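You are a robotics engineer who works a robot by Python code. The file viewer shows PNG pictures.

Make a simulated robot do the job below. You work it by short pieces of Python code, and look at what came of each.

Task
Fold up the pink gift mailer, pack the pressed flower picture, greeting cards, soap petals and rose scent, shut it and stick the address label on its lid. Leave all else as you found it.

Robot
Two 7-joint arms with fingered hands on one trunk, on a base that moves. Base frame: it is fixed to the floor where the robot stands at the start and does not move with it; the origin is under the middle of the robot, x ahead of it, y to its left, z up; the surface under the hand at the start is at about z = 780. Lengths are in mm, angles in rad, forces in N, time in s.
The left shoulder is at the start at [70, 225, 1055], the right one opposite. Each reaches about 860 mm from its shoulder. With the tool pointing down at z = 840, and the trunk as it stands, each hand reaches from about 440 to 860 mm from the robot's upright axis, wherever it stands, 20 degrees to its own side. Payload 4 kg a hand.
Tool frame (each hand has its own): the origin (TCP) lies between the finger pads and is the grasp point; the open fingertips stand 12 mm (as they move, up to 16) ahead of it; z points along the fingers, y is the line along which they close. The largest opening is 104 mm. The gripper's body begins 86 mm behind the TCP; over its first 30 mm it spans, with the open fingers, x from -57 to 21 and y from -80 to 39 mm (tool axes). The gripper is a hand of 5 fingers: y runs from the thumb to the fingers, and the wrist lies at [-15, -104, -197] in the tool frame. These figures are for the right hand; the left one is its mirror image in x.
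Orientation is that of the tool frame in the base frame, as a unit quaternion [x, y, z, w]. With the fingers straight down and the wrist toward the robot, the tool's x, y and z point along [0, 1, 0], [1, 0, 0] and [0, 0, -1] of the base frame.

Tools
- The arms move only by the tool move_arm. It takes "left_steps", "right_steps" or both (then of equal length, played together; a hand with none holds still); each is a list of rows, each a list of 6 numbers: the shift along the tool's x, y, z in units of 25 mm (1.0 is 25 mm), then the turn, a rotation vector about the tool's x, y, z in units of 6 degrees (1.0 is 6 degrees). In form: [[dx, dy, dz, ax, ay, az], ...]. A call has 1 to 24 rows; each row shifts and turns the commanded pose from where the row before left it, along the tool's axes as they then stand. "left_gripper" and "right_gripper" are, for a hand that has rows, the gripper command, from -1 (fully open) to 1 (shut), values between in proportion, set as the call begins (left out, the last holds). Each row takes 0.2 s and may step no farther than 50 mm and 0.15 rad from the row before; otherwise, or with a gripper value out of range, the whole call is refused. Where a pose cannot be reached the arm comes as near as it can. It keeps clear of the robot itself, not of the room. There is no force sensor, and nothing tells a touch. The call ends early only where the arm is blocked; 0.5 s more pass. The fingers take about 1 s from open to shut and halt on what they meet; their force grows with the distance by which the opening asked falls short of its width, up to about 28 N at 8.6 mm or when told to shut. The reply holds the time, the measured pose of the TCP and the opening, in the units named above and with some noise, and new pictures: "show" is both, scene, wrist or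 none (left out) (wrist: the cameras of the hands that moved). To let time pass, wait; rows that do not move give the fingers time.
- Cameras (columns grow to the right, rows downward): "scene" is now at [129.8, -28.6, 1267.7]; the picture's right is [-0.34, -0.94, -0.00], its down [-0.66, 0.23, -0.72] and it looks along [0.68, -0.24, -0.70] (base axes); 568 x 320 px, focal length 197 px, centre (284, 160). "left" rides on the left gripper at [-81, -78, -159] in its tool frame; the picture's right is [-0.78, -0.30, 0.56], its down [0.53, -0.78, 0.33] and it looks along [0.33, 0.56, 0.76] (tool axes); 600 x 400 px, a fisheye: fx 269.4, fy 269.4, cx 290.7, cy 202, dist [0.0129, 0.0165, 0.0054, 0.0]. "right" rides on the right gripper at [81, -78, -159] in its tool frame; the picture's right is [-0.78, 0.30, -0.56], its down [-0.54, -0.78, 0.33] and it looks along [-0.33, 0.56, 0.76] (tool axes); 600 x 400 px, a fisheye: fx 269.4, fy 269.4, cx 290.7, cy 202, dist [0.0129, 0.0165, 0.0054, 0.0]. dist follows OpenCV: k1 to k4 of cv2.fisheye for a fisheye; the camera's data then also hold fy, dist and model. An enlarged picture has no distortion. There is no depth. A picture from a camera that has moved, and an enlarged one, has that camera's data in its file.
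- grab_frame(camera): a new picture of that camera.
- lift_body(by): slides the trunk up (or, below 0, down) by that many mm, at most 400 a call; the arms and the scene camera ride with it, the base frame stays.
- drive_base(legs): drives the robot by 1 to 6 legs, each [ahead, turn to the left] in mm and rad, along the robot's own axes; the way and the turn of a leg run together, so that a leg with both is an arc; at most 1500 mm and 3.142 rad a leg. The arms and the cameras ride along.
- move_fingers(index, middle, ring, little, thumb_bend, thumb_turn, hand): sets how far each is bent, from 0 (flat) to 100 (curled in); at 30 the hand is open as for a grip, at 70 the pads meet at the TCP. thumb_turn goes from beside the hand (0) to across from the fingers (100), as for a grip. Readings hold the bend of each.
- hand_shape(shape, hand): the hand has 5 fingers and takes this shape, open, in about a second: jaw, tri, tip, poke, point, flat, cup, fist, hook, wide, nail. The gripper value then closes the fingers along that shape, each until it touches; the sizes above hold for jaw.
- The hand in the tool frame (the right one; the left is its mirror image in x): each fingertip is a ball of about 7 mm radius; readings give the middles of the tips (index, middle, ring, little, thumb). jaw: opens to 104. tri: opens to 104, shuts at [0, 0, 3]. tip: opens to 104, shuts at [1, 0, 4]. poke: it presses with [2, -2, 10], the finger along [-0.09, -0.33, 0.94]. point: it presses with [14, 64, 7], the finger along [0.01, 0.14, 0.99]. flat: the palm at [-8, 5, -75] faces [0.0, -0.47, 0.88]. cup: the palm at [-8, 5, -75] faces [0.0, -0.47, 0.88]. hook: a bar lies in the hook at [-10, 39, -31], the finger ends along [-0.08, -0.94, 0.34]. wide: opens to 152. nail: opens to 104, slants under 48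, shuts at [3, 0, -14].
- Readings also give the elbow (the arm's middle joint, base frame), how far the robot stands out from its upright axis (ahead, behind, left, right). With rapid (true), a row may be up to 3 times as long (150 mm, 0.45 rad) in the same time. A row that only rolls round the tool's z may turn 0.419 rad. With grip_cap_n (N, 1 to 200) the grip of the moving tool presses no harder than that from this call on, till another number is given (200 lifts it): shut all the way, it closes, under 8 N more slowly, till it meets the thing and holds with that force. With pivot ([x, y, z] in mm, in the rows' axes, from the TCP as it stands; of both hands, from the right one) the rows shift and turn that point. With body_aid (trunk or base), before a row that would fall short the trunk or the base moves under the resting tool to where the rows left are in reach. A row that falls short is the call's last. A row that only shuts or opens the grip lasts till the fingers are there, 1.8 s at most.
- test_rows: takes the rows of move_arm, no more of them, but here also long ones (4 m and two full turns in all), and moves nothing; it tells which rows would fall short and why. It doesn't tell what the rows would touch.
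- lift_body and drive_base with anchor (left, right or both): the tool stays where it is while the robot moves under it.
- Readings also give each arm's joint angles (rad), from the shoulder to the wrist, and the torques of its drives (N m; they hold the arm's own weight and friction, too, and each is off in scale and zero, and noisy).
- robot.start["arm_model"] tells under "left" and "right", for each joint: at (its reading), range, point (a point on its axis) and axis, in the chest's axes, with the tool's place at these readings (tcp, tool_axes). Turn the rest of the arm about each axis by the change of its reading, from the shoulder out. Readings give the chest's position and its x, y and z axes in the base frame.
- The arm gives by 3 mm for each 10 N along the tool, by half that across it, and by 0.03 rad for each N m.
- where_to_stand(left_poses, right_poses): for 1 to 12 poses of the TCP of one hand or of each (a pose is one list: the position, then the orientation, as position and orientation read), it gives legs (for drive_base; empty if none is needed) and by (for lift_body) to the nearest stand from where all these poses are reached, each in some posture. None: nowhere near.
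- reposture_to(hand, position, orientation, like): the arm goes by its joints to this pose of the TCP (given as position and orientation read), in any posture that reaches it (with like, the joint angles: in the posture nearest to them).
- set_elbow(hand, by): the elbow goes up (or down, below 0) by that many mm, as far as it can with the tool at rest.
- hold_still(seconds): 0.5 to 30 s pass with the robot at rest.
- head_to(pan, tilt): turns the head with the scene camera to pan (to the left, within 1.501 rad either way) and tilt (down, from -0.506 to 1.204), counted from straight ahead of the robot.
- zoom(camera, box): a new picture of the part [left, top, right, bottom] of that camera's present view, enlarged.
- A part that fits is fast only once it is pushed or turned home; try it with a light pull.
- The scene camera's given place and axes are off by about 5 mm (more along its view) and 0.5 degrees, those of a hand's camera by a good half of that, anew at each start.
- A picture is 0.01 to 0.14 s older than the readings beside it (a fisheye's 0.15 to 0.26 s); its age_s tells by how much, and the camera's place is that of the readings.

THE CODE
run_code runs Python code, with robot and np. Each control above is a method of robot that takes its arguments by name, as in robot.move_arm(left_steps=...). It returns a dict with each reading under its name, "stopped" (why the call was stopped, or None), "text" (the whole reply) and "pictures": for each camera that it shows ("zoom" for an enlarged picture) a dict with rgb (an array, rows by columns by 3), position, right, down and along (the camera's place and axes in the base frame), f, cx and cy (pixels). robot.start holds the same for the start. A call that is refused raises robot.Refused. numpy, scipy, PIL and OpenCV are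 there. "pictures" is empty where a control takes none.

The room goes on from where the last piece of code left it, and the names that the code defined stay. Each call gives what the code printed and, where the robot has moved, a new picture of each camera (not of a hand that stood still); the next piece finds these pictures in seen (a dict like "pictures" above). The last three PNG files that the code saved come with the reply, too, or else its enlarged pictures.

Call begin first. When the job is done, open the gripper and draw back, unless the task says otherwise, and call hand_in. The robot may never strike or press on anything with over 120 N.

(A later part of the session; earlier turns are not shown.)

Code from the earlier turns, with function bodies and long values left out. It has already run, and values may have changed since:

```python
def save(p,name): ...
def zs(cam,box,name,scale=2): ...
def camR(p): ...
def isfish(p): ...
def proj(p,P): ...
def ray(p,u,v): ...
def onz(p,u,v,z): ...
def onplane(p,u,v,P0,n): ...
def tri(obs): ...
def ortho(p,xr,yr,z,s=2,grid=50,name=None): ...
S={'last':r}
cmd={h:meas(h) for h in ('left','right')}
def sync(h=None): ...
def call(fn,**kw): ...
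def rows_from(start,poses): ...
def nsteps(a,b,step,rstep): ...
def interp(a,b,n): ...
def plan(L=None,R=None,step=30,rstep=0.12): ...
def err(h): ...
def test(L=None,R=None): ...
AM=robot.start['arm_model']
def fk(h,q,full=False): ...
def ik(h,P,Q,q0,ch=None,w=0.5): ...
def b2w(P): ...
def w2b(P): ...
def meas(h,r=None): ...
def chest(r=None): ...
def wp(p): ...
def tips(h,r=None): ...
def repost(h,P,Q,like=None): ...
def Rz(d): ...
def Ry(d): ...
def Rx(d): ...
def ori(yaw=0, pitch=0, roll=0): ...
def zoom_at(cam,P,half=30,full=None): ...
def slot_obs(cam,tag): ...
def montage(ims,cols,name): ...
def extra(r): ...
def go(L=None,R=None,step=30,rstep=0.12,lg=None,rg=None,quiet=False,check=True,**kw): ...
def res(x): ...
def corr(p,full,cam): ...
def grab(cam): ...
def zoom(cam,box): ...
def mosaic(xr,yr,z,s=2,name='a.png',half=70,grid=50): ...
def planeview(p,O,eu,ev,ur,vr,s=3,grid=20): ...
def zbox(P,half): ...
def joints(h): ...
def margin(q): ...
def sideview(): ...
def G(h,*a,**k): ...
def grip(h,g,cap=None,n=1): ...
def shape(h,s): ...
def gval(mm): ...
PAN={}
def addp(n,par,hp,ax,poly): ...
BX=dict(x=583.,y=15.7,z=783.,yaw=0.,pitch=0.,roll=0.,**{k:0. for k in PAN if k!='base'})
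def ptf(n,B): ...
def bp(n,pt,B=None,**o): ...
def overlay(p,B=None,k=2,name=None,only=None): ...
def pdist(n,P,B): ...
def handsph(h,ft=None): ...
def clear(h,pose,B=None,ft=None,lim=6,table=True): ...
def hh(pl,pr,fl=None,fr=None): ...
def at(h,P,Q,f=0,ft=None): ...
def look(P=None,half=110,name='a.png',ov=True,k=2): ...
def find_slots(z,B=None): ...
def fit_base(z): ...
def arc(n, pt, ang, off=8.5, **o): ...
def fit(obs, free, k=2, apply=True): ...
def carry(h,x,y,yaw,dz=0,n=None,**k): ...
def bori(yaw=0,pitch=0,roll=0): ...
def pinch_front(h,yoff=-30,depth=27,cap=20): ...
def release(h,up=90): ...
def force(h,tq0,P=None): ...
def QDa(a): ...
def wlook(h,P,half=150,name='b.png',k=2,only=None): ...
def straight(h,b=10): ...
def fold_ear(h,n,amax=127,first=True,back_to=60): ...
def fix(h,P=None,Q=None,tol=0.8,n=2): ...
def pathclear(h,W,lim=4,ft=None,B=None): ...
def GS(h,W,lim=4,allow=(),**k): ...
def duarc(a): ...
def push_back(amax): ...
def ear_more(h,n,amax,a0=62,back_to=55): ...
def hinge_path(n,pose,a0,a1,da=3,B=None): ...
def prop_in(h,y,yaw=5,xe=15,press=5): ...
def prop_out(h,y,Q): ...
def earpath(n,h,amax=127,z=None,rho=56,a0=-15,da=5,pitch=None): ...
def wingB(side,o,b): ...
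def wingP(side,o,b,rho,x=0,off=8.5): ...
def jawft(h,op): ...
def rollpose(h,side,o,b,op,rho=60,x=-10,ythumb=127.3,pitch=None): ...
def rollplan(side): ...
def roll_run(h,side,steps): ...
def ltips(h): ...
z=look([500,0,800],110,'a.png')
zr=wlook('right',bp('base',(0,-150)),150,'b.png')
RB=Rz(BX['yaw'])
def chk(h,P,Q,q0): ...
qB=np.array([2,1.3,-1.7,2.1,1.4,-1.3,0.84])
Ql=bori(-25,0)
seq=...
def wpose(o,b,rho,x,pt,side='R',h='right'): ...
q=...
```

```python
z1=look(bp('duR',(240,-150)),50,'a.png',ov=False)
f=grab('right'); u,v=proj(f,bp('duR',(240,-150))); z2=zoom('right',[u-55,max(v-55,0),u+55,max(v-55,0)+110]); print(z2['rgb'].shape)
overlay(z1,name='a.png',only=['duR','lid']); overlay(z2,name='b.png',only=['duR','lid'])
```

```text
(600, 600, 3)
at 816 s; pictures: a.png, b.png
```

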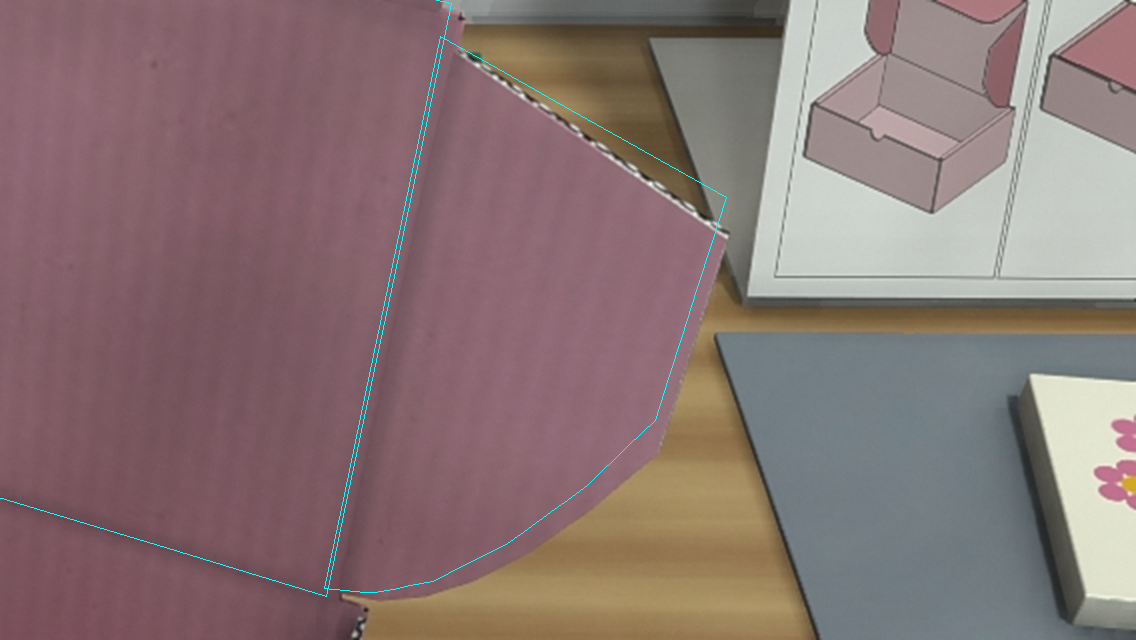

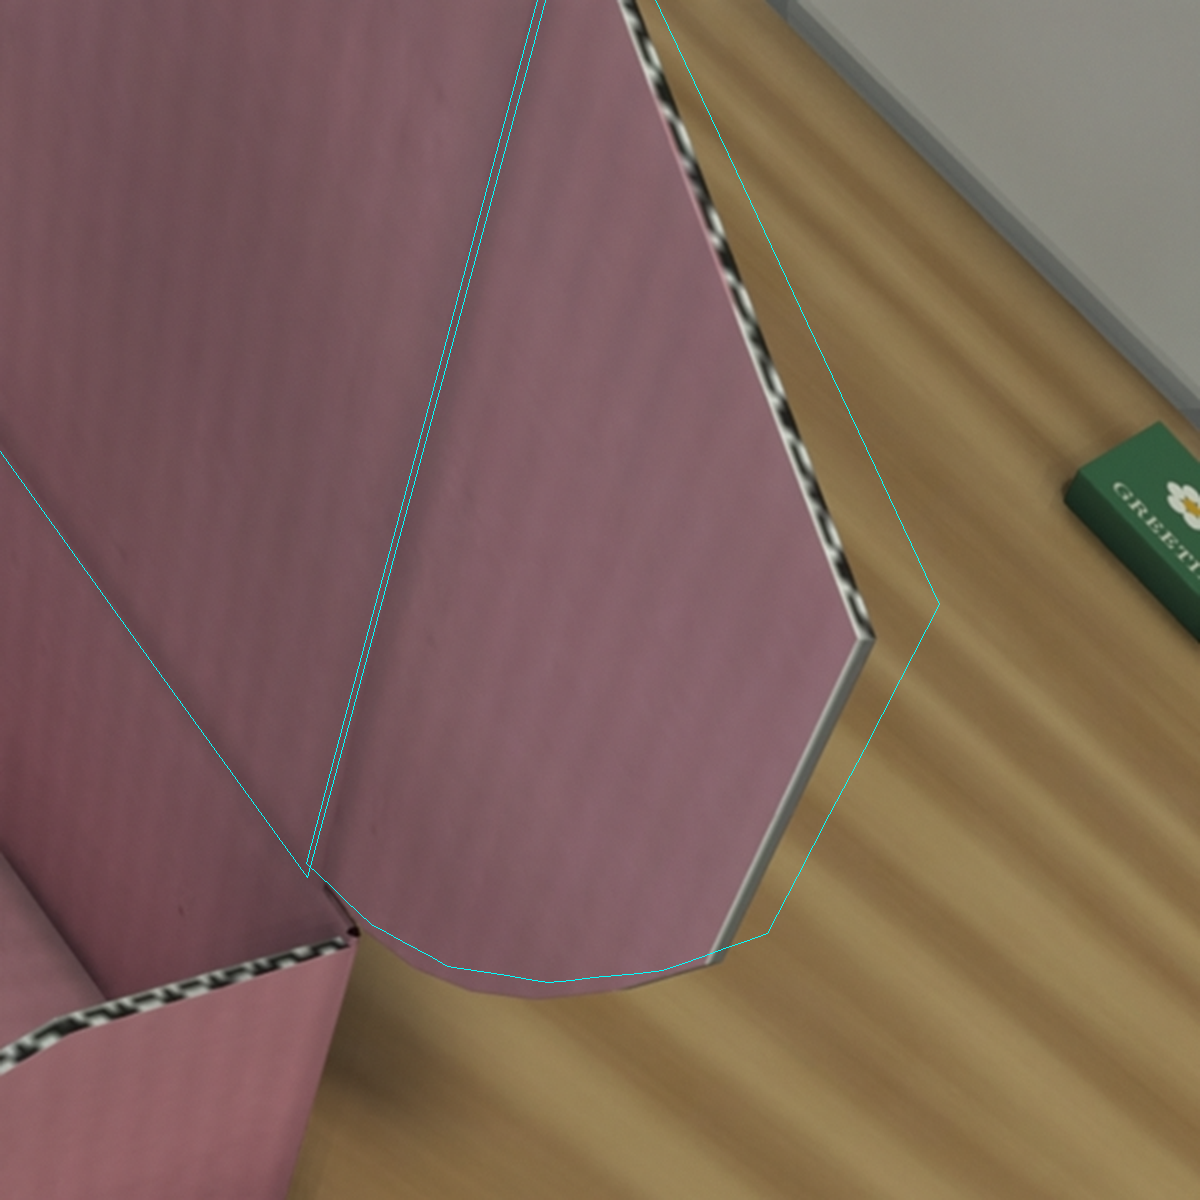

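```python
def w2box(P): return Rz(BX['yaw']).inv().apply(np.asarray(P)-bp('base',(0,0)))
for a,b in [((726,238),(860,637)),((658,453),(706,964)),((341,598),(324,887)),((366,609),(354,931))]:
    X,e=tri([(z1,a[0]/2-.5,a[1]/2-.5),(z2,b[0]/2-.5,b[1]/2-.5)]); print(w2box(X).round(1),e)
for pt in [(274,-176),(220,-176),(156,-106)]: print(w2box(bp('duR',pt,duR=0)).round(1))
```

```text
[  86.5 -179.1  196.1] [0.3, 0.3]
[  83.3 -179.2  143.8] [0.4, 0.4]
[  81.6 -111.1   79.1] [0.6, 0.6]
[  82.3 -118.1   77.5] [0.6, 0.6]
[  91.9 -176.   197.4]
[  87.2 -176.   143.6]
[  81.6 -106.    79.8]
at 816 s; pictures: none, as the robot has not moved
```

```python
BX['duR']=3
ft=jawft('left',46); ft[2]=[25.5,-6.9,-54.9]; ft[3]=[37,-7.7,-62.3]; ft[0,0]=-8.6; ft[1,0]=8.6
for xe in (10,13,16,19,22):
    print(xe,clear('left',(bp('base',(xe,45,3)),Ql),ft=ft,lim=10), clear('left',(bp('base',(xe,45,3)),Ql),B=dict(BX,back=90),ft=ft,lim=10))
print(pathclear('left',[(bp('base',(-40,150,170)),Ql),(bp('base',(-40,45,130)),Ql)]))
```

```text
10 {'base:th': -8.0, 'base:f0': -7.5, 'base:f1': -7.5, 'table:f1': -7.0} {'base:th': -8.0, 'base:f0': -7.5, 'base:f1': -7.5, 'back:f1': 8.2, 'table:f1': -7.0}
13 {'base:th': -8.0, 'base:f0': -7.5, 'base:f1': -7.5, 'back:f1': 8.0, 'table:f1': -7.0} {'base:th': -8.0, 'base:f0': -7.5, 'base:f1': -7.5, 'back:f1': 5.2, 'table:f1': -7.0}
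16 {'base:th': -8.0, 'base:f0': -7.5, 'base:f1': -7.5, 'back:f1': 5.0, 'table:f1': -7.0} {'base:th': -8.0, 'base:f0': -7.5, 'base:f1': -7.5, 'back:f1': 2.2, 'lid:palm': 8.2, 'table:f1': -7.0}
19 {'base:th': -8.0, 'base:f0': -7.5, 'base:f1': -7.5, 'back:f1': 2.0, 'table:f1': -7.0} {'base:th': -8.0, 'base:f0': -7.5, 'base:f1': -7.5, 'back:f1': -0.8, 'back:palm': 8.2, 'lid:f2': 9.5, 'lid:f3': 9.6, 'lid:palm': 5.2, 'table:f1': -7.0}
22 {'base:th': -8.0, 'base:f0': -7.5, 'base:f1': -7.5, 'back:f1': -1.0, 'lid:palm': 8.4, 'table:f1': -7.0} {'base:th': -8.0, 'base:f0': -7.5, 'base:f1': -7.5, 'back:f2': 7.5, 'back:f0': 8.1, 'back:f1': -3.8, 'back:f3': 8.0, 'back:palm': 5.6, 'lid:f2': 6.5, 'lid:f1': 7.5, 'lid:f3': 6.6, 'lid:palm': 2.2, 'table:f1': -7.0}
{}
at 816 s; pictures: none, as the robot has not moved
```

```python
GS('left',[(bp('base',(-40,150,170)),Ql)],g=gval(46))
QLp=prop_in('left',45,yaw=25,xe=16,press=3)
print(joints('left'))
ps0=wpose(-13,0,64,-20,40)
pre=(ps0[0]+RB.apply([0,-70,0]),ps0[1])
pre_hi=(pre[0]+[0,0,170],pre[1])
print(pre[0],pathclear('right',[pre_hi,pre]))
z=look([480,-60,820],130,'a.png')
```

```text
left at [532.49 176.54 951.1 ] err [-0.15 -4.27 -1.9 ] [-0.13 -0.22  0.1 ] open 46.9
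left at [488.21  85.14 913.4 ] err [ 0.44 -0.73  0.4 ] [-0.13 -0.22  0.1 ] open 46.9
left at [518.41  69.5  799.5 ] err [-0.1  -1.85 -1.5 ] [ 0.02 -0.26 -0.24] open 46.9
left at [538.95  61.26 795.6 ] err [ 0.56 -0.69  9.6 ] [-0.35 -0.08  0.35] open 46.8
force [  2.21  -2.79 -12.41]
[ 1.12  0.45 -1.06  1.42  1.17 -1.15 -0.07]
[ 336.47 -311.05  701.79] {}
at 829 s; pictures: scene, left, a.png
```

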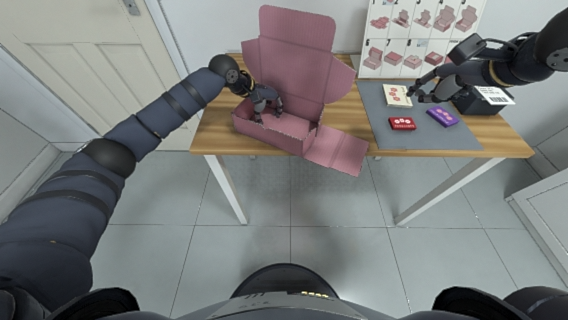

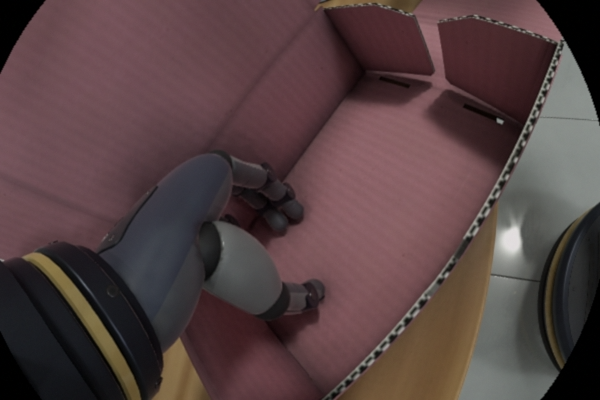

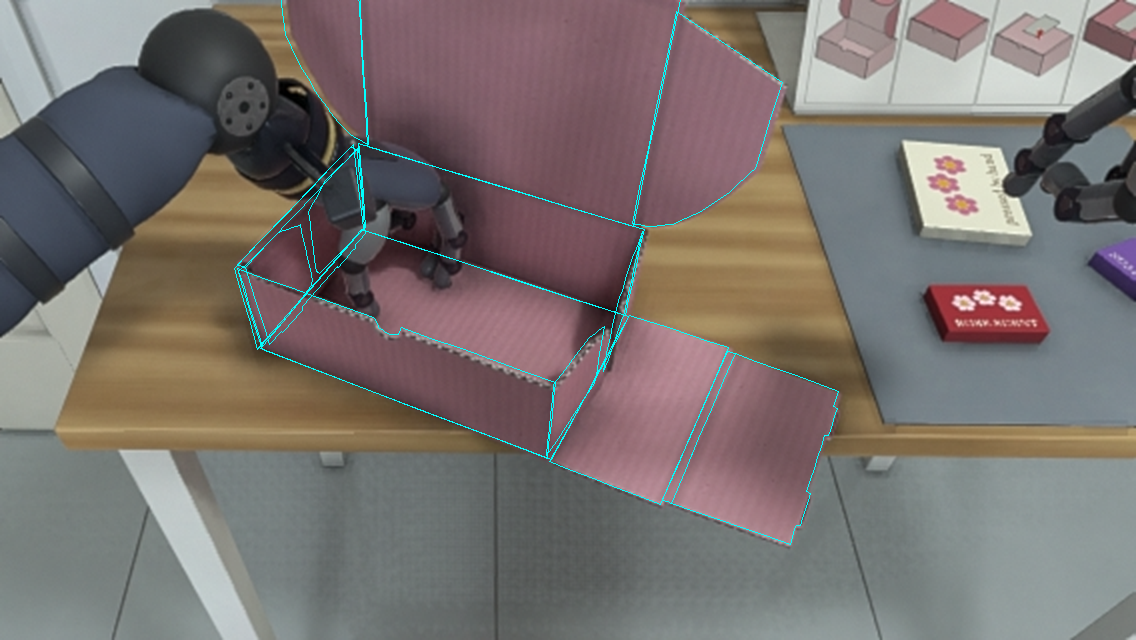

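```python
GS('right',[pre_hi],step=30); print(joints('right'))
GS('right',[pre],step=25); fix('right')
ps0=wpose(-13,0,64,-20,40)
GS('right',[ps0],step=12); fix('right'); print(joints('right'),S['last']['right_fingertips'])
G('right',[wpose(*s_) for s_ in seq[1:4]],step=8)
BX.update(wingB('R',30,16))
z=look([480,-60,820],130,'a.png')
```

```text
right at [ 335.08 -310.68  872.9 ] err [-1.39  0.37  1.11] [0.29 0.07 0.21] open 0.1
[ 2.24  1.81 -2.43  1.93  2.74 -0.87 -1.55]
chunk 0 of 7 right hand would fall short: row 2, 3, 4, 5, 6, 7 (row 2: joint 3, 5 at its end (1 is at the shoulder); short by 7.0 mm and 0.0 rad; another posture of the arm reaches the last pose; with body_aid the robot looks for a place from which the rows are in reach)
right fingertips at the last pose, as now bent (base frame): [[409.0, 43.0, 743.0], [354.0, -31.0, 742.0], [360.0, -47.0, 744.0], [365.0, -59.0, 748.0], [375.0, 19.0, 743.0]]
Traceback (most recent call last):
  File "code104", line 2, in <module>
    GS('right',[pre],step=25); fix('right')
    ~~^^^^^^^^^^^^^^^^^^^^^^^
  File "code59", line 20, in GS
    return G(h,W,**k)
  File "code19", line 13, in G
    return go(**{'L' if h=='left' else 'R':a[0]},**k)
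  File "code12", line 12, in go
    print('chunk',i,'of',n,t[:900]); raise RuntimeError('out of reach')
                                     ^^^^^^^^^^^^^^^^^^^^^^^^^^^^^^^^^^
RuntimeError: out of reach
at 832 s; pictures: scene, right
```

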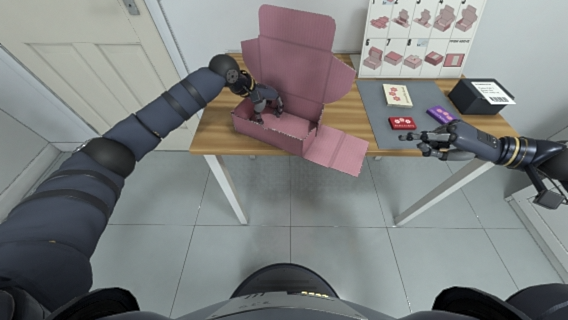

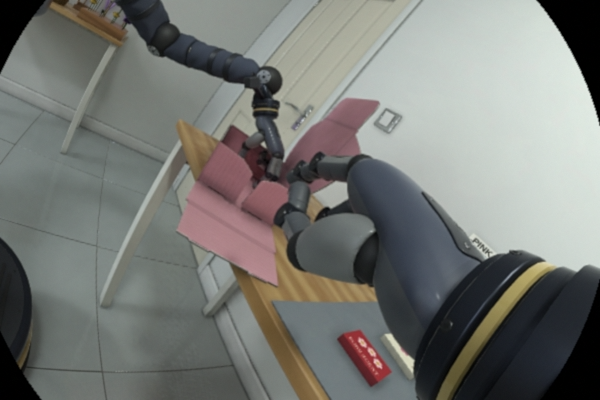

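```python
print(np.array(AM['right']['range']).round(2))
RP=rollplan('R')
poses=[pre_hi,pre,ps0]+[wpose(*s_) for s_ in seq[1::2]]+[rollpose('right','R',*r_[:4],pitch=r_[4])[0] for r_ in RP[::2]]+[(bp('base',(-10,-114,27)),bori(90,3))]
for q0 in ([1.7,1.5,-2.1,1.9,-0.2,0.8,1.2],[1.2,1.5,-1.2,1.9,-0.8,0.8,1.2],[1.2,1.5,-1.2,1.9,2.2,-0.8,-1.2],[0.6,1.0,-0.8,1.9,-1.3,0.8,1.2]):
    q=np.array(q0,float); print()
    for ps in poses:
        q,e=ik('right',*ps,q); print(ps[0].round(),q.round(2),round(e,1))
```

```text
[[-1.15  2.97]
 [-0.4   2.57]
 [-2.57  2.57]
 [ 0.03  2.51]
 [-2.86  2.86]
 [-2.01  2.01]
 [-3.    3.  ]]

[ 336. -311.  872.] [ 1.71  1.73 -2.01  1.93 -0.19  0.83  1.42] 0.0
[ 336. -311.  702.] [ 1.23  1.41 -2.09  1.63  0.35  0.89  0.64] 0.0
[ 366. -248.  702.] [ 1.22  1.29 -2.04  1.7   0.44  0.72  0.59] 0.0
[ 364. -253.  735.] [ 1.3   1.37 -2.04  1.77  0.34  0.69  0.71] 0.0
[ 379. -226.  821.] [ 1.53  1.44 -2.01  1.95  0.11  0.55  1.08] 0.0
[ 410. -170.  879.] [ 2.02  1.25 -2.31  2.02 -0.1   0.34  1.54] 0.0
[ 437. -112.  895.] [ 2.18  0.93 -2.43  1.98 -0.04  0.21  1.72] 0.0
[450. -84. 875.] [ 2.05  0.86 -2.34  1.93 -0.03  0.15  1.7 ] 0.0
[ 402. -167.  882.] [ 1.78  1.32 -2.13  2.01  0.18  0.43  1.17] 0.0
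[ 430. -106.  896.] [ 1.7   1.14 -2.    1.99  0.28  0.28  1.15] 0.0
[453. -59. 876.] [ 1.54  0.99 -1.84  1.91  0.33  0.19  1.08] 0.0
[456. -51. 855.] [ 1.79  0.86 -2.13  1.89  0.34  0.13  1.21] 0.0
[456. -51. 842.] [ 2.16  0.51 -2.54  1.83  0.41  0.17  1.46] 0.0
[454. -57. 821.] [ 2.14  0.47 -2.57  1.81  0.22  0.16  1.66] 0.0
[449. -67. 808.] [ 2.07  0.57 -2.51  1.84  0.18  0.13  1.6 ] 0.0
[447. -71. 810.] [ 2.14  0.46 -2.57  1.8  -0.32  0.21  2.21] 0.0

[ 336. -311.  872.] [ 1.11  1.71 -1.48  1.93 -0.05  0.82  1.29] 0.0
[ 336. -311.  702.] [ 0.8   1.43 -1.6   1.63  0.23  0.87  0.73] 0.0
[ 366. -248.  702.] [ 0.84  1.32 -1.58  1.7   0.23  0.69  0.75] 0.0
[ 364. -253.  735.] [ 0.89  1.39 -1.57  1.77  0.18  0.67  0.84] 0.0
[ 379. -226.  821.] [ 1.08  1.46 -1.53  1.95 -0.02  0.54  1.19] 0.0
[ 410. -170.  879.] [ 1.58  1.32 -1.79  2.02 -0.55  0.39  1.93] 0.0
[ 437. -112.  895.] [ 1.99  1.03 -2.17  1.98 -0.71  0.27  2.31] 0.0
[450. -84. 875.] [ 1.92  0.92 -2.16  1.93 -0.71  0.19  2.31] 0.0
[ 402. -167.  882.] [ 1.45  1.35 -1.75  2.01 -0.06  0.42  1.38] 0.0
[ 430. -106.  896.] [ 1.52  1.16 -1.77  1.99 -0.06  0.27  1.46] 0.0
[453. -59. 876.] [ 1.43  1.   -1.71  1.91 -0.05  0.18  1.42] 0.0
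[456. -51. 855.] [ 1.74  0.88 -2.06  1.89 -0.04  0.12  1.56] 0.0
[456. -51. 842.] [ 2.12  0.56 -2.48  1.83  0.04  0.16  1.8 ] 0.0
[454. -57. 821.] [ 2.12  0.49 -2.54  1.81  0.04  0.16  1.82] 0.0
[449. -67. 808.] [ 2.05  0.59 -2.49  1.84  0.    0.13  1.76] 0.0
[447. -71. 810.] [ 2.14  0.46 -2.57  1.8  -0.32  0.21  2.21] 0.0

[ 336. -311.  872.] [ 1.98  1.76 -2.23  1.93  2.86 -0.84 -1.65] 0.0
[ 336. -311.  702.] [ 1.96  1.66 -2.57  1.91  2.86 -0.6  -1.94] 61.7
[ 366. -248.  702.] [ 0.12  1.21 -0.67  1.7   2.86 -0.69 -2.  ] 0.0
[ 364. -253.  735.] [ 0.06  1.28 -0.57  1.77  2.86 -0.68 -1.94] 0.0
[ 379. -226.  821.] [ 0.24  1.38 -0.58  1.94  2.79 -0.57 -1.66] 0.0
[ 410. -170.  879.] [ 0.75  1.25 -0.83  2.02  2.11 -0.57 -0.83] 0.0
[ 437. -112.  895.] [ 1.02  1.02 -0.96  1.98  1.67 -0.75 -0.34] 0.0
[450. -84. 875.] [ 1.02  0.93 -1.01  1.93  1.57 -0.72 -0.29] 0.0
[ 402. -167.  882.] [ 0.28  1.05 -0.3   2.01  2.09 -0.71 -0.95] 0.0
[ 430. -106.  896.] [ 0.54  0.91 -0.5   1.99  1.82 -0.68 -0.7 ] 0.0
[453. -59. 876.] [ 0.61  0.76 -0.62  1.91  1.67 -0.65 -0.63] 0.0
[456. -51. 855.] [ 0.73  0.74 -0.72  1.88  1.48 -0.78 -0.44] 0.0
[456. -51. 842.] [ 0.94  0.66 -0.85  1.83  1.33 -1.08 -0.22] 0.0
[454. -57. 821.] [ 0.94  0.66 -0.89  1.81  1.3  -1.12 -0.22] 0.0
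[449. -67. 808.] [ 0.87  0.7  -0.87  1.84  1.32 -1.04 -0.27] 0.0
[447. -71. 810.] [ 0.97  0.66 -0.93  1.8   1.29 -1.21 -0.19] 0.0

[ 336. -311.  872.] [ 0.73  1.73 -1.15  1.93  0.05  0.82  1.2 ] 0.0
[ 336. -311.  702.] [ 0.5   1.42 -1.26  1.63  0.15  0.86  0.79] 0.0
[ 366. -248.  702.] [ 0.58  1.31 -1.26  1.7   0.09  0.68  0.86] 0.0
[ 364. -253.  735.] [ 0.62  1.38 -1.25  1.77  0.07  0.66  0.93] 0.0
[ 379. -226.  821.] [ 0.79  1.45 -1.22  1.95 -0.1   0.55  1.26] 0.0
[ 410. -170.  879.] [ 1.27  1.32 -1.44  2.02 -0.75  0.44  2.09] 0.0
[ 437. -112.  895.] [ 1.56  1.1  -1.63  1.98 -1.21  0.47  2.69] 0.0
[450. -84. 875.] [ 1.55  1.   -1.68  1.93 -1.29  0.4   2.76] 0.0
[ 402. -167.  882.] [ 0.91  1.33 -1.14  2.01 -0.41  0.46  1.68] 0.0
[ 430. -106.  896.] [ 1.18  1.16 -1.36  1.99 -0.6   0.32  1.93] 0.0
[453. -59. 876.] [ 1.23  1.   -1.46  1.91 -0.66  0.22  1.97] 0.0
[456. -51. 855.] [ 1.6   0.91 -1.88  1.89 -0.73  0.16  2.19] 0.0
[456. -51. 842.] [ 2.02  0.64 -2.33  1.83 -0.73  0.2   2.49] 0.0
[454. -57. 821.] [ 2.03  0.59 -2.39  1.81 -0.74  0.21  2.52] 0.0
[449. -67. 808.] [ 1.97  0.67 -2.36  1.84 -0.76  0.17  2.46] 0.0
[447. -71. 810.] [ 2.08  0.53 -2.46  1.8  -0.74  0.26  2.57] 0.0
at 832 s; pictures: none, as the robot has not moved
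```

```python
hi=(np.array([340,-330,1040.]),pre[1])
G('right',[hi])
q,e=ik('right',*hi,np.array([1.1,1.7,-1.5,1.93,-0.05,0.82,1.29])); print(q,e)
repost('right',*hi,like=q); print(joints('right'),meas('right')[0])
GS('right',[pre_hi],step=30); print(joints('right'))
GS('right',[pre],step=25); fix('right'); print(joints('right'))
z=look([450,-100,800],130,'a.png')
```

```text
right at [ 338.04 -331.04 1044.  ] err [-1.96 -1.04  4.  ] [0.19 0.08 0.2 ] open 0.1
[ 1.23  1.76 -1.06  1.89 -0.26  0.99  1.9 ] 0.002453048923392313
[ 1.23  1.77 -1.07  1.89 -0.26  0.99  1.89] [ 340.3  -330.47 1041.5 ]
right at [ 335.34 -311.99  871.6 ] err [-1.13 -0.94 -0.19] [ 0.08  0.16 -0.01] open 0.1
[ 1.07  1.71 -1.46  1.93 -0.03  0.82  1.26]
right at [ 333.97 -310.41  701.8 ] err [-2.49  0.64  0.01] [0.34 0.11 0.07] open 0.1
[ 0.83  1.42 -1.64  1.63  0.25  0.88  0.71]
at 844 s; pictures: scene, right, a.png
```

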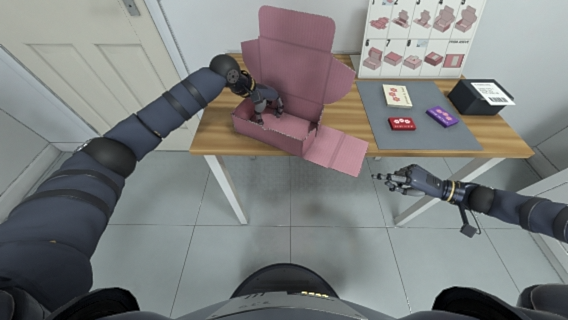

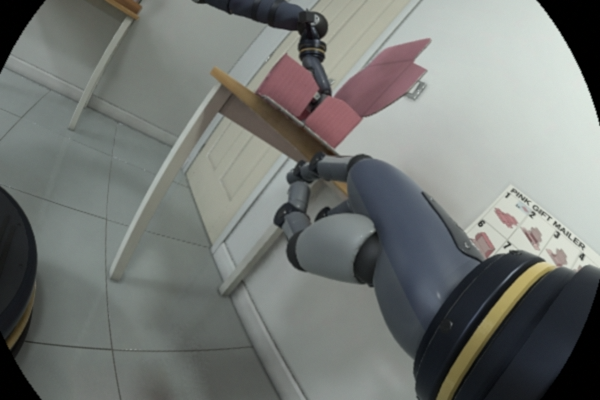

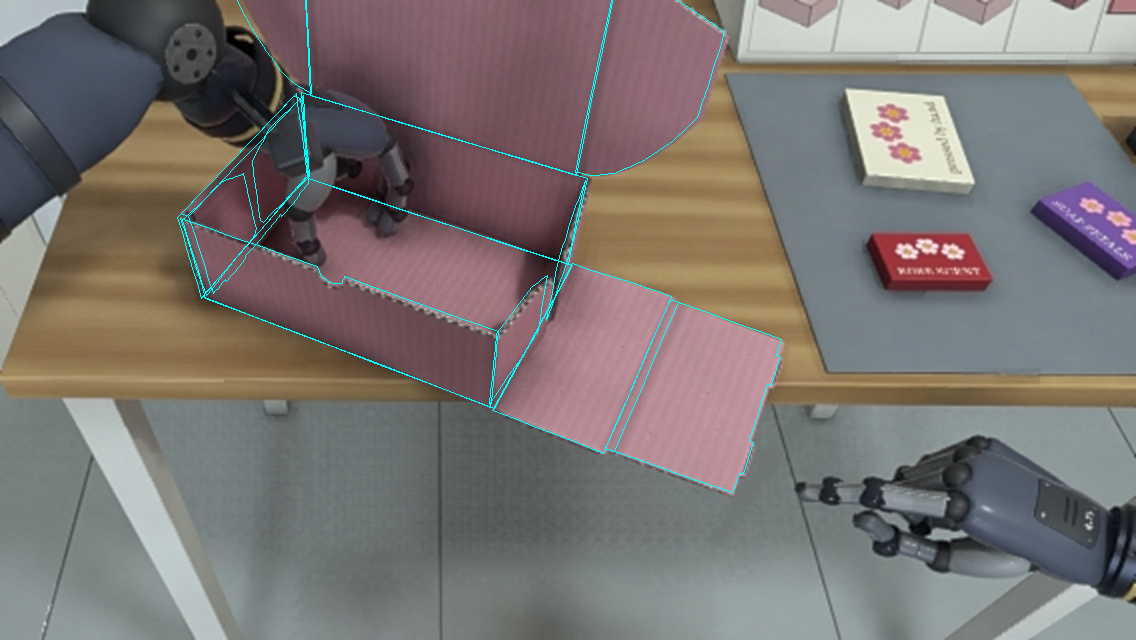

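```python
ps0=wpose(-13,0,64,-22,40)
print(clear('right',ps0,lim=25))
GS('right',[ps0],step=12); fix('right'); print(joints('right'),S['last']['right_fingertips'])
G('right',[wpose(*s_) for s_ in seq[1:5]],step=8)
BX.update(wingB('R',45,25))
z=look([480,-60,820],130,'a.png')
```

```text
{'inR:f0': 5.2, 'table:f3': 10.7}
right at [ 363.96 -246.09  701.  ] err [-0.62  0.81 -0.79] [ 0.22 -0.1  -0.02] open 0.1
[ 0.9   1.32 -1.67  1.7   0.27  0.69  0.72] [[14.5, 61.6, 0.1], [-9.6, -6.7, -57.0], [-25.6, -10.2, -61.5], [-37.0, -9.9, -66.7], [17.2, 31.5, -27.6]]
right at [ 392.43 -198.99  854.9 ] err [-0.97  0.81 -1.39] [-0.15  0.24  0.22] open 96.0
at 852 s; pictures: scene, right, a.png
```

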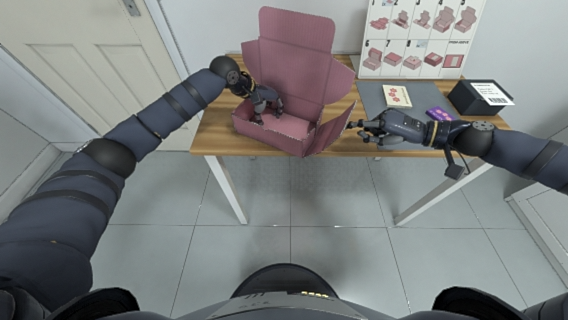

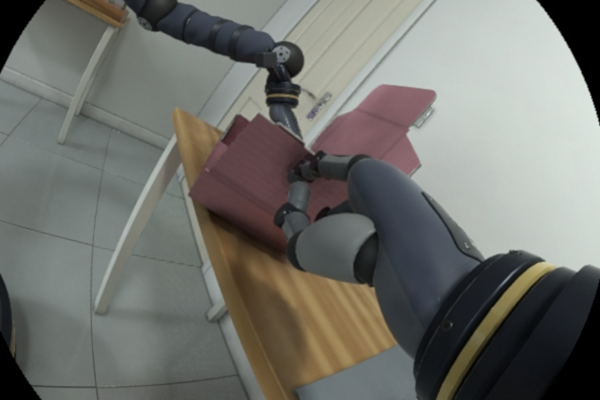

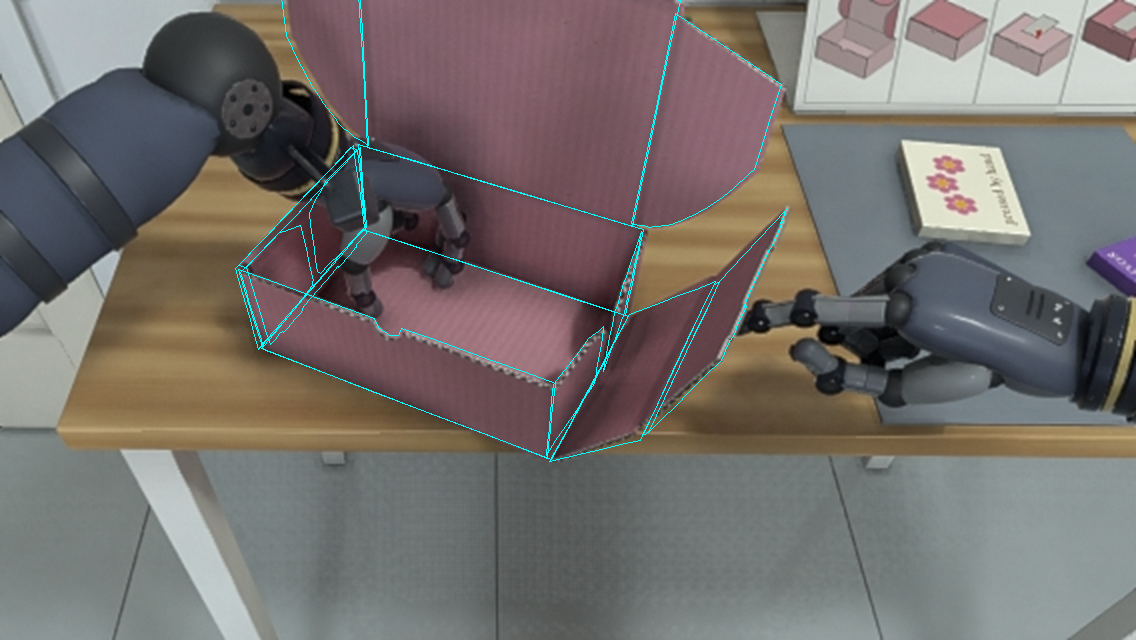

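```python
G('right',[wpose(*s_) for s_ in seq[5:8]],step=8)
BX.update(wingB('R',90,26))
z=look([480,-40,850],130,'a.png')
zl=wlook('left',bp('base',(0,-115,50)),170,'b.png')
```

```text
right at [ 433.44 -113.77  892.1 ] err [-1.86 -0.68 -3.66] [-0.5   0.16  0.31] open 0.0
at 855 s; pictures: scene, right, a.png, b.png
```

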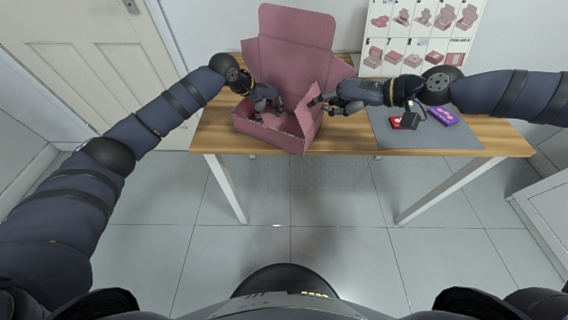

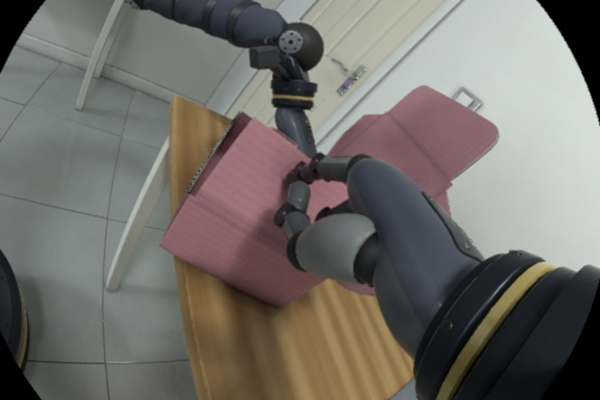

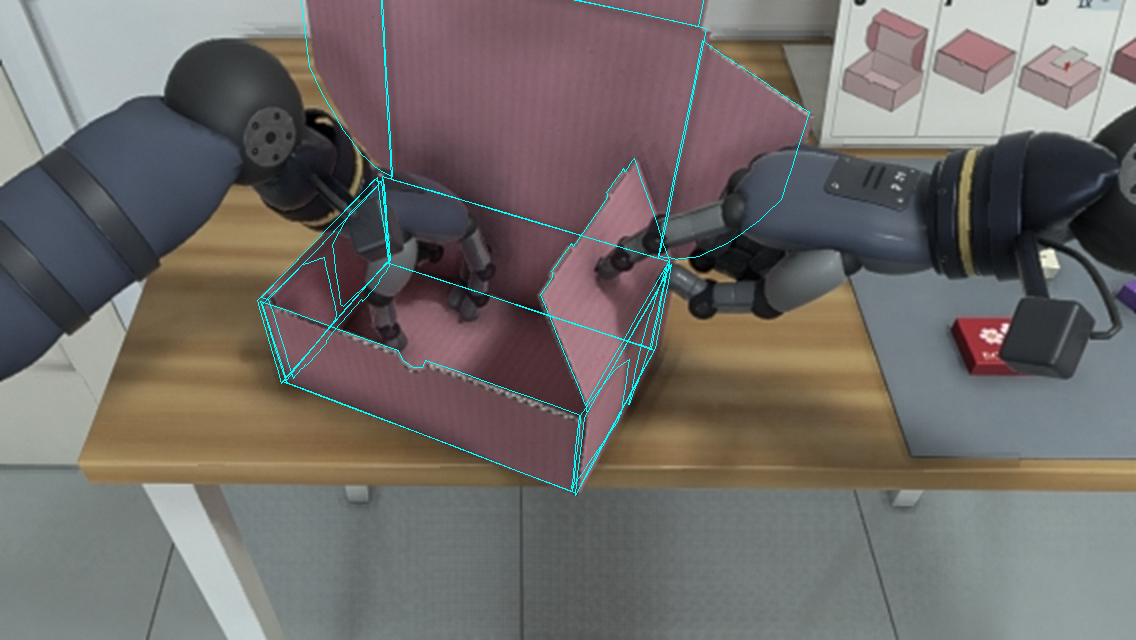

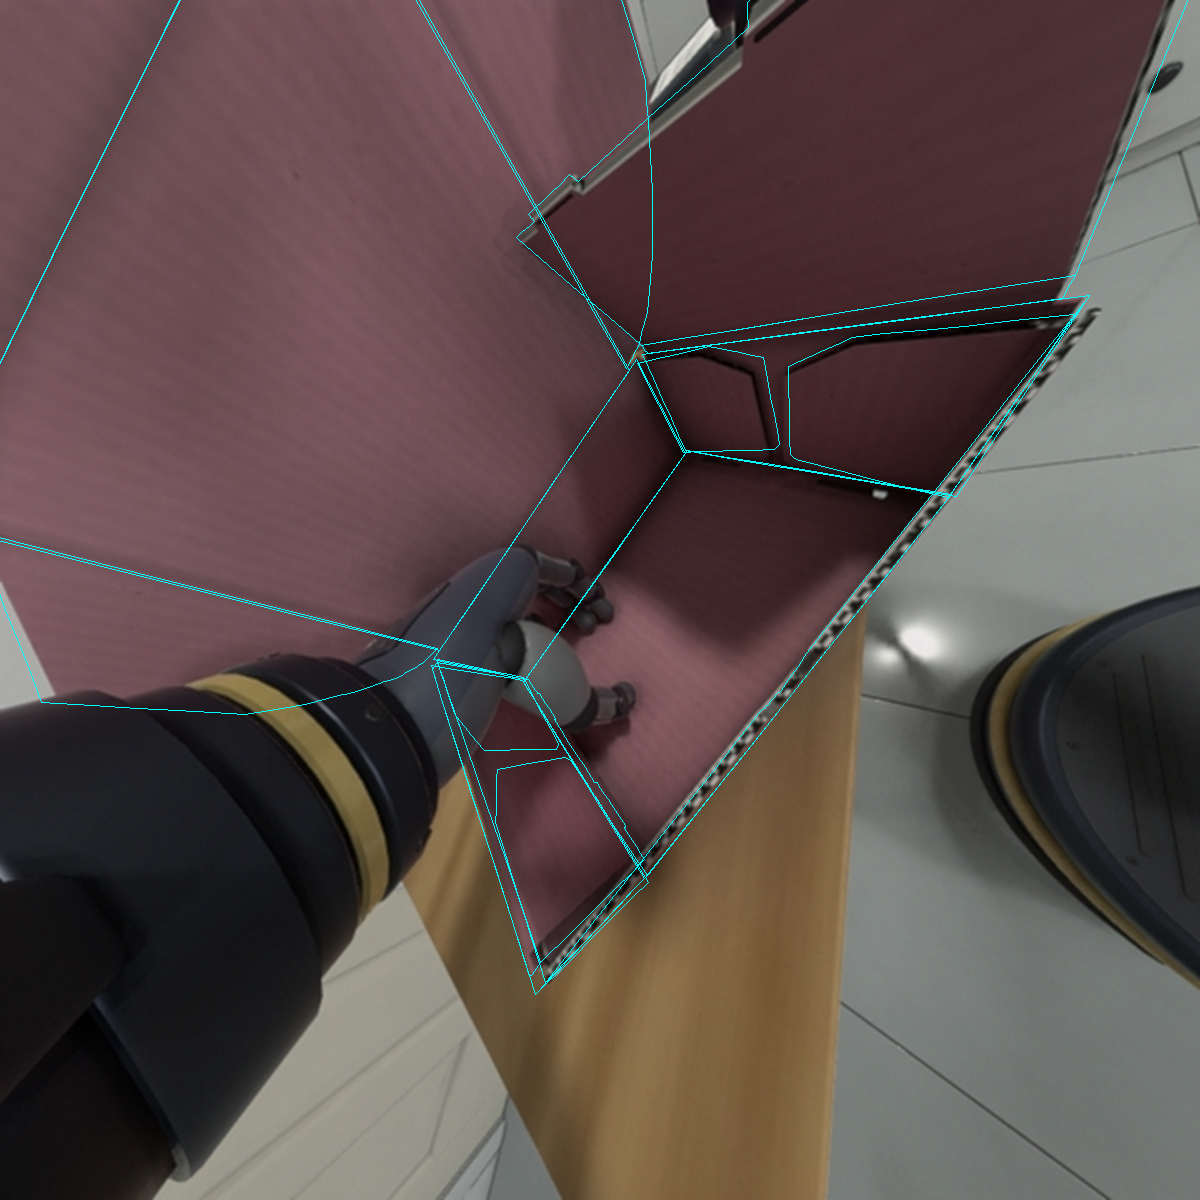

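```python
G('right',[wpose(*s_) for s_ in seq[8:]],step=6)
BX.update(wingB('R',91,76))
zl=wlook('left',bp('base',(0,-115,50)),170,'b.png',only=['inR','front','base'])
back=[(91,60,56,-14,25),(90,45,56,-14,25),(75,42,56,-14,27),(59,40,56,-14,30),(45,36,56,-14,33)]
G('right',[wpose(*s_) for s_ in back],step=8)
BX.update(wingB('R',59,40))
G('right',[(cmd['right'][0]+RB.apply([0,-40,40]),cmd['right'][1])])
z=look([480,-40,850],130,'a.png'); print(joints('right'))
```

```text
right at [451.49 -75.7  860.3 ] err [-0.76  0.68 -0.17] [-0.37  0.1   0.05] open 0.0
right at [ 396.99 -192.03  861.7 ] err [-0.29  0.99 -2.01] [-0.46  0.04 -0.06] open 0.0
right at [ 377.57 -224.58  898.3 ] err [-2.61  4.61 -5.41] [-0.46  0.04 -0.06] open 0.0
[ 1.65  1.52 -1.79  2.06 -0.54  0.56  1.92]
at 863 s; pictures: scene, right, b.png, a.png
```

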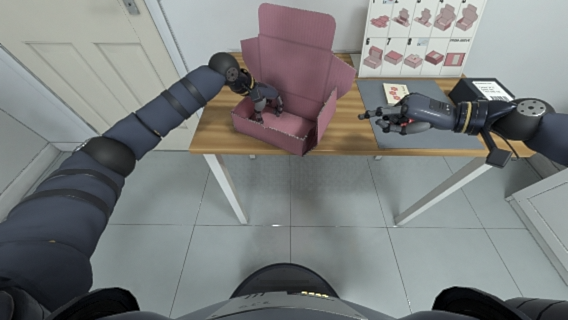

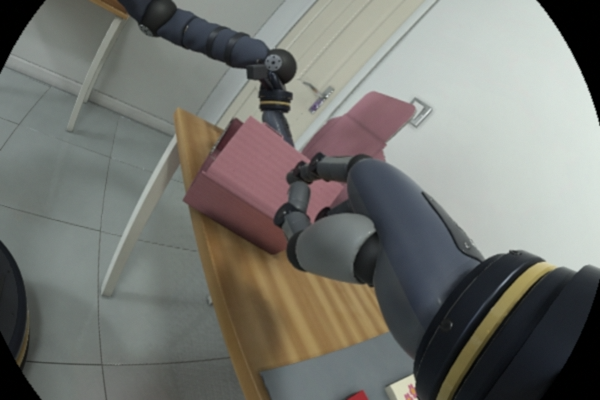

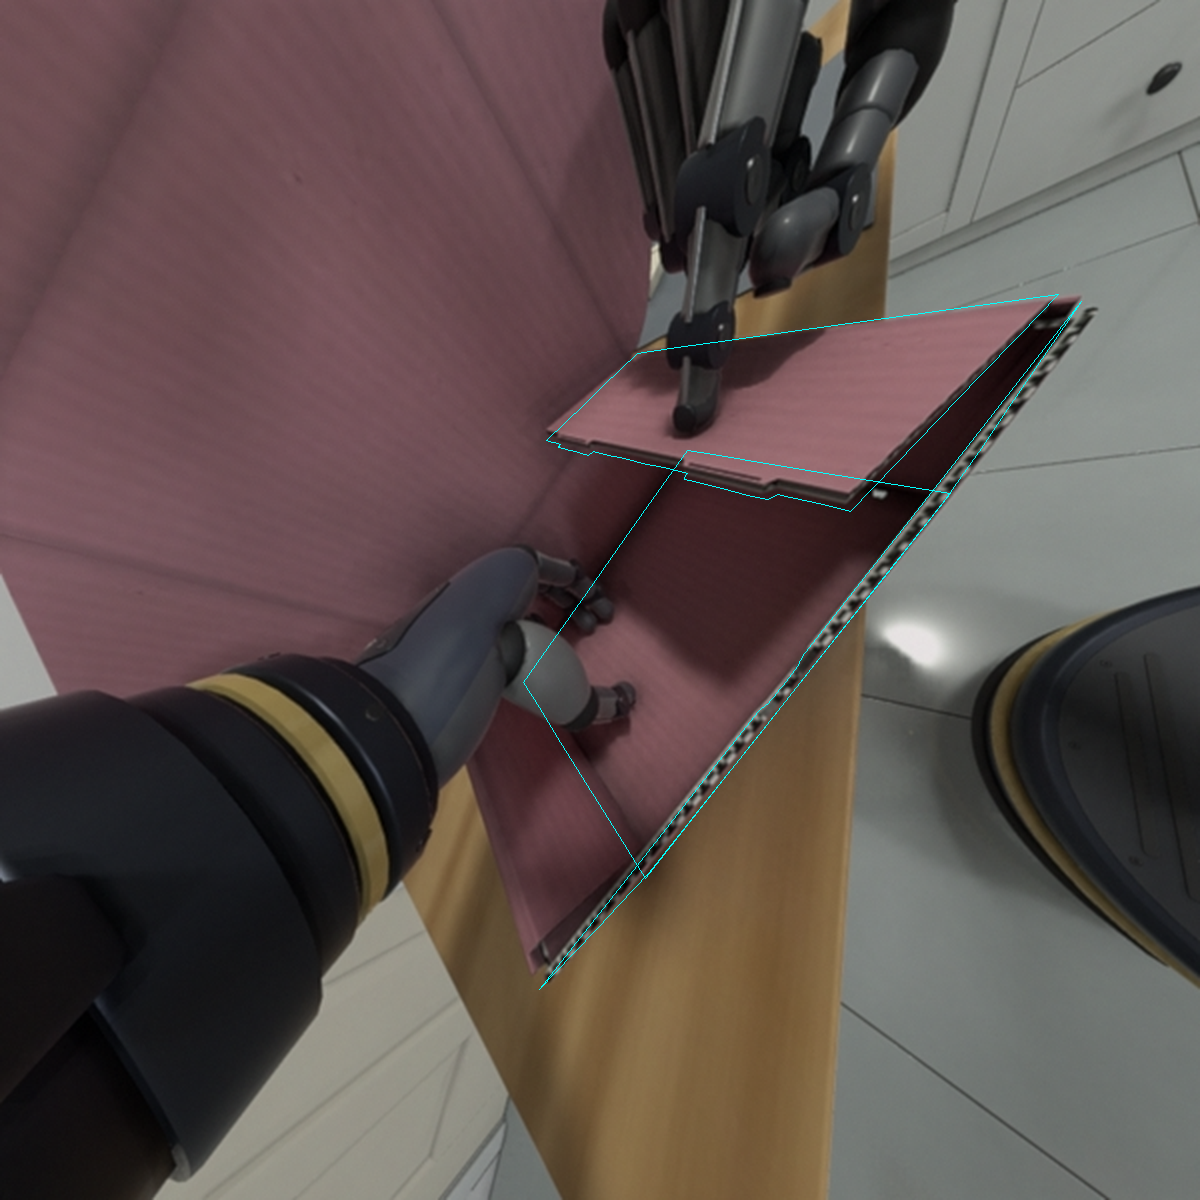

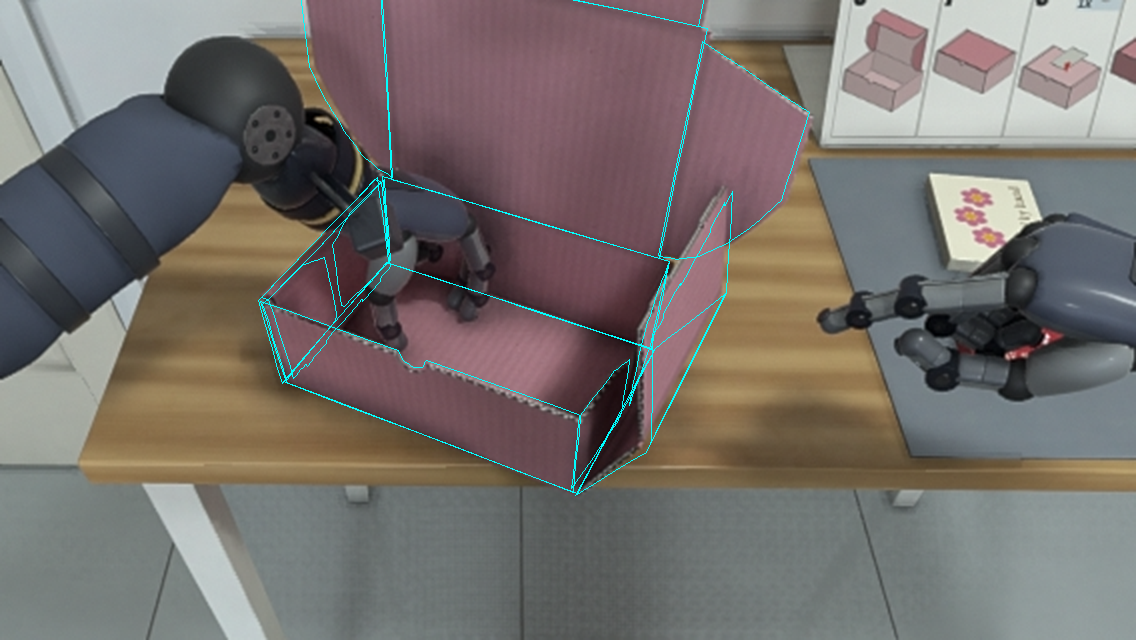

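```python
BX.update(wingB('R',61,40))
RP=rollplan('R')
p0,_=rollpose('right','R',*RP[0][:4],pitch=42)
hi=(np.array([350,-300,1030.]),p0[1])
G('right',[(np.array([350,-280,950.]),cmd['right'][1]),hi])
q,e=ik('right',*hi,np.array([0.5,1.3,-0.4,2.0,2.0,-0.9,-0.7])); print(q,e)
repost('right',*hi,like=q); print(joints('right'),meas('right')[0],b2w(S['last']['right_elbow']))
shape('right','jaw'); grip('right',gval(72)); S['op_right']=72
pre=(p0[0]+RB.apply([0,-50,30]),p0[1])
print(pathclear('right',[pre,p0]))
for r_ in RP:
    ps,pt=rollpose('right','R',*r_[:4],pitch=r_[4]); print(r_,round(pt),clear('right',ps,wingB('R',r_[0],r_[1]),ft=jawft('right',r_[2]),lim=5),hh(cmd['left'],ps,fr=jawft('right',r_[2])))
```

```text
right at [ 352.12 -300.77 1030.1 ] err [ 2.12 -0.77  0.1 ] [-0.52  0.16 -0.24] open 0.0
[ 1.42  1.7  -1.27  1.93  2.86 -0.93 -1.25] 0.019176417721922506
[ 1.67  1.69 -1.5   1.93  2.82 -0.94 -1.22] [ 348.81 -300.71 1027.5 ] [ -25.83 -553.86 1054.5 ]
right opening 73.0 {}
{}
(50, 34, 72, 60, 42) 42 {'inR:f2': 1.0, 'inR:f0': -0.4, 'inR:f1': -0.5} (169, 'cam', 'f0')
(59, 40, 72, 60, 42) 42 {'inR:f2': 2.0, 'inR:f0': -0.3, 'inR:f1': -0.5} (144, 'cam', 'f0')
(75, 42, 72, 60, 42) 42 {'inR:f2': 2.9, 'inR:f0': -0.3, 'inR:f1': -0.5} (109, 'cam', 'f0')
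(90, 45, 72, 60, 42) 42 {'inR:f2': 3.4, 'inR:f0': -0.3, 'inR:f1': -0.5} (82, 'cam', 'f0')
(90, 62, 72, 60, 42) 42 {'feR:th': 0.8, 'outR:th': 3.3, 'inR:f2': 3.6, 'inR:f0': -0.3, 'inR:f1': -0.5} (78, 'cam', 'f0')
(90, 76, 72, 60, None) 37 {'feR:th': -2.0, 'outR:th': 0.4, 'inR:f2': 3.6, 'inR:f0': -0.3, 'inR:f1': -0.5} (70, 'palm', 'f2')
(90, 90, 72, 60, None) 32 {'feR:th': -2.1, 'outR:th': 0.3, 'inR:f2': 3.4, 'inR:f0': -0.3, 'inR:f1': -0.5} (63, 'f0', 'f2')
(90, 100, 64, 60, None) 18 {'feR:th': -2.3, 'outR:th': 0.1, 'inR:f2': 3.5, 'inR:f0': -0.3, 'inR:f1': -0.5} (60, 'f0', 'f3')
(90, 115, 60, 60, None) 14 {'feR:th': -2.4, 'outR:th': 0.0, 'inR:f2': 3.3, 'inR:f0': -0.3, 'inR:f1': -0.5} (59, 'f0', 'f3')
(90, 130, 53, 60, None) 11 {'feR:th': -2.4, 'outR:th': -0.0, 'inR:f2': 2.8, 'inR:f0': -0.4, 'inR:f1': -0.5} (59, 'palm', 'f2')
(90, 142, 45, 60, None) 9 {'feR:th': -2.4, 'outR:th': -0.0, 'inR:f2': 2.3, 'inR:f0': -0.4, 'inR:f1': -0.5} (62, 'f0', 'f2')
(90, 154, 35, 59, None) 10 {'feR:th': -2.4, 'outR:th': -0.0, 'inR:f2': 1.6, 'inR:f0': -0.4, 'inR:f1': -0.5} (69, 'f0', 'f2')
(90, 166, 24, 58, None) 12 {'feR:th': -2.3, 'outR:th': 0.0, 'inR:f2': 0.6, 'inR:f0': -0.5, 'inR:f1': -0.5, 'inR:f3': 4.0} (79, 'f0', 'f2')
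(90, 175, 16, 57, None) 19 {'feR:th': -2.2, 'outR:th': 0.1, 'stR:f0': 3.3, 'stR:f3': 2.7, 'inR:f2': -0.5, 'inR:f0': -0.5, 'inR:f1': -0.5, 'inR:f3': -0.8} (92, 'f0', 'f2')
at 872 s; pictures: scene, right
```

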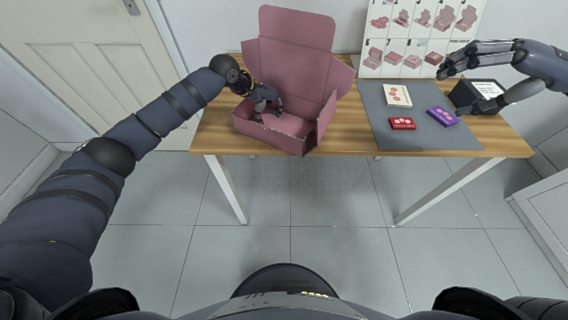

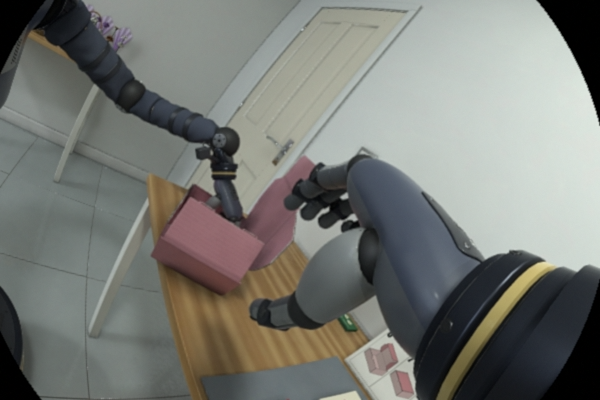

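```python
def tst(h,W,step=40):
    P=plan(**{'L' if h=='left' else 'R':W},step=step,rstep=0.14)[h]
    if len(P)>24: P=[P[int(round(i))] for i in np.linspace(0,len(P)-1,24)]
    t=robot.test_rows(**{h+'_steps':rows_from(cmd[h],P)})['text']; print(len(P),t[:500]); return t.startswith('every')
allp=[pre,p0]+[rollpose('right','R',*r_[:4],pitch=r_[4])[0] for r_ in RP[1::2]]+[(bp('base',(-10,-114,27)),bori(90,3))]
tst('right',allp)
r=call('set_elbow',hand='right',by=-150); sync('right'); print(joints('right'),b2w(S['last']['right_elbow']))
tst('right',allp)
```

```text
20 right hand would fall short: row 3, 4, 5, 6, 7, 8 (row 3: joint 3, 5 at its end (1 is at the shoulder); short by 7.0 mm and 0.0 rad; another posture of the arm reaches the last pose; with body_aid the robot looks for a place from which the rows are in reach)
right fingertips at the last pose, as now bent (base frame): [[612.0, 208.0, 811.0], [624.0, 195.0, 811.0], [634.0, 183.0, 815.0], [642.0, 170.0, 827.0], [549.0, 146.0, 807.0]]
[ 2.92  1.82 -2.55  1.93  2.51 -1.06 -0.94] [  -4.97 -547.61  981.4 ]
20 right hand would fall short: row 3, 4, 5, 6, 7, 8, 9 (row 3: joint 3, 5 at its end (1 is at the shoulder); short by 6.0 mm and 0.0 rad; another posture of the arm reaches the last pose; with body_aid the robot looks for a place from which the rows are in reach)
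right fingertips at the last pose, as now bent (base frame): [[610.0, 207.0, 809.0], [622.0, 195.0, 809.0], [632.0, 182.0, 813.0], [640.0, 169.0, 825.0], [547.0, 145.0, 805.0]]
at 874 s; pictures: scene
```

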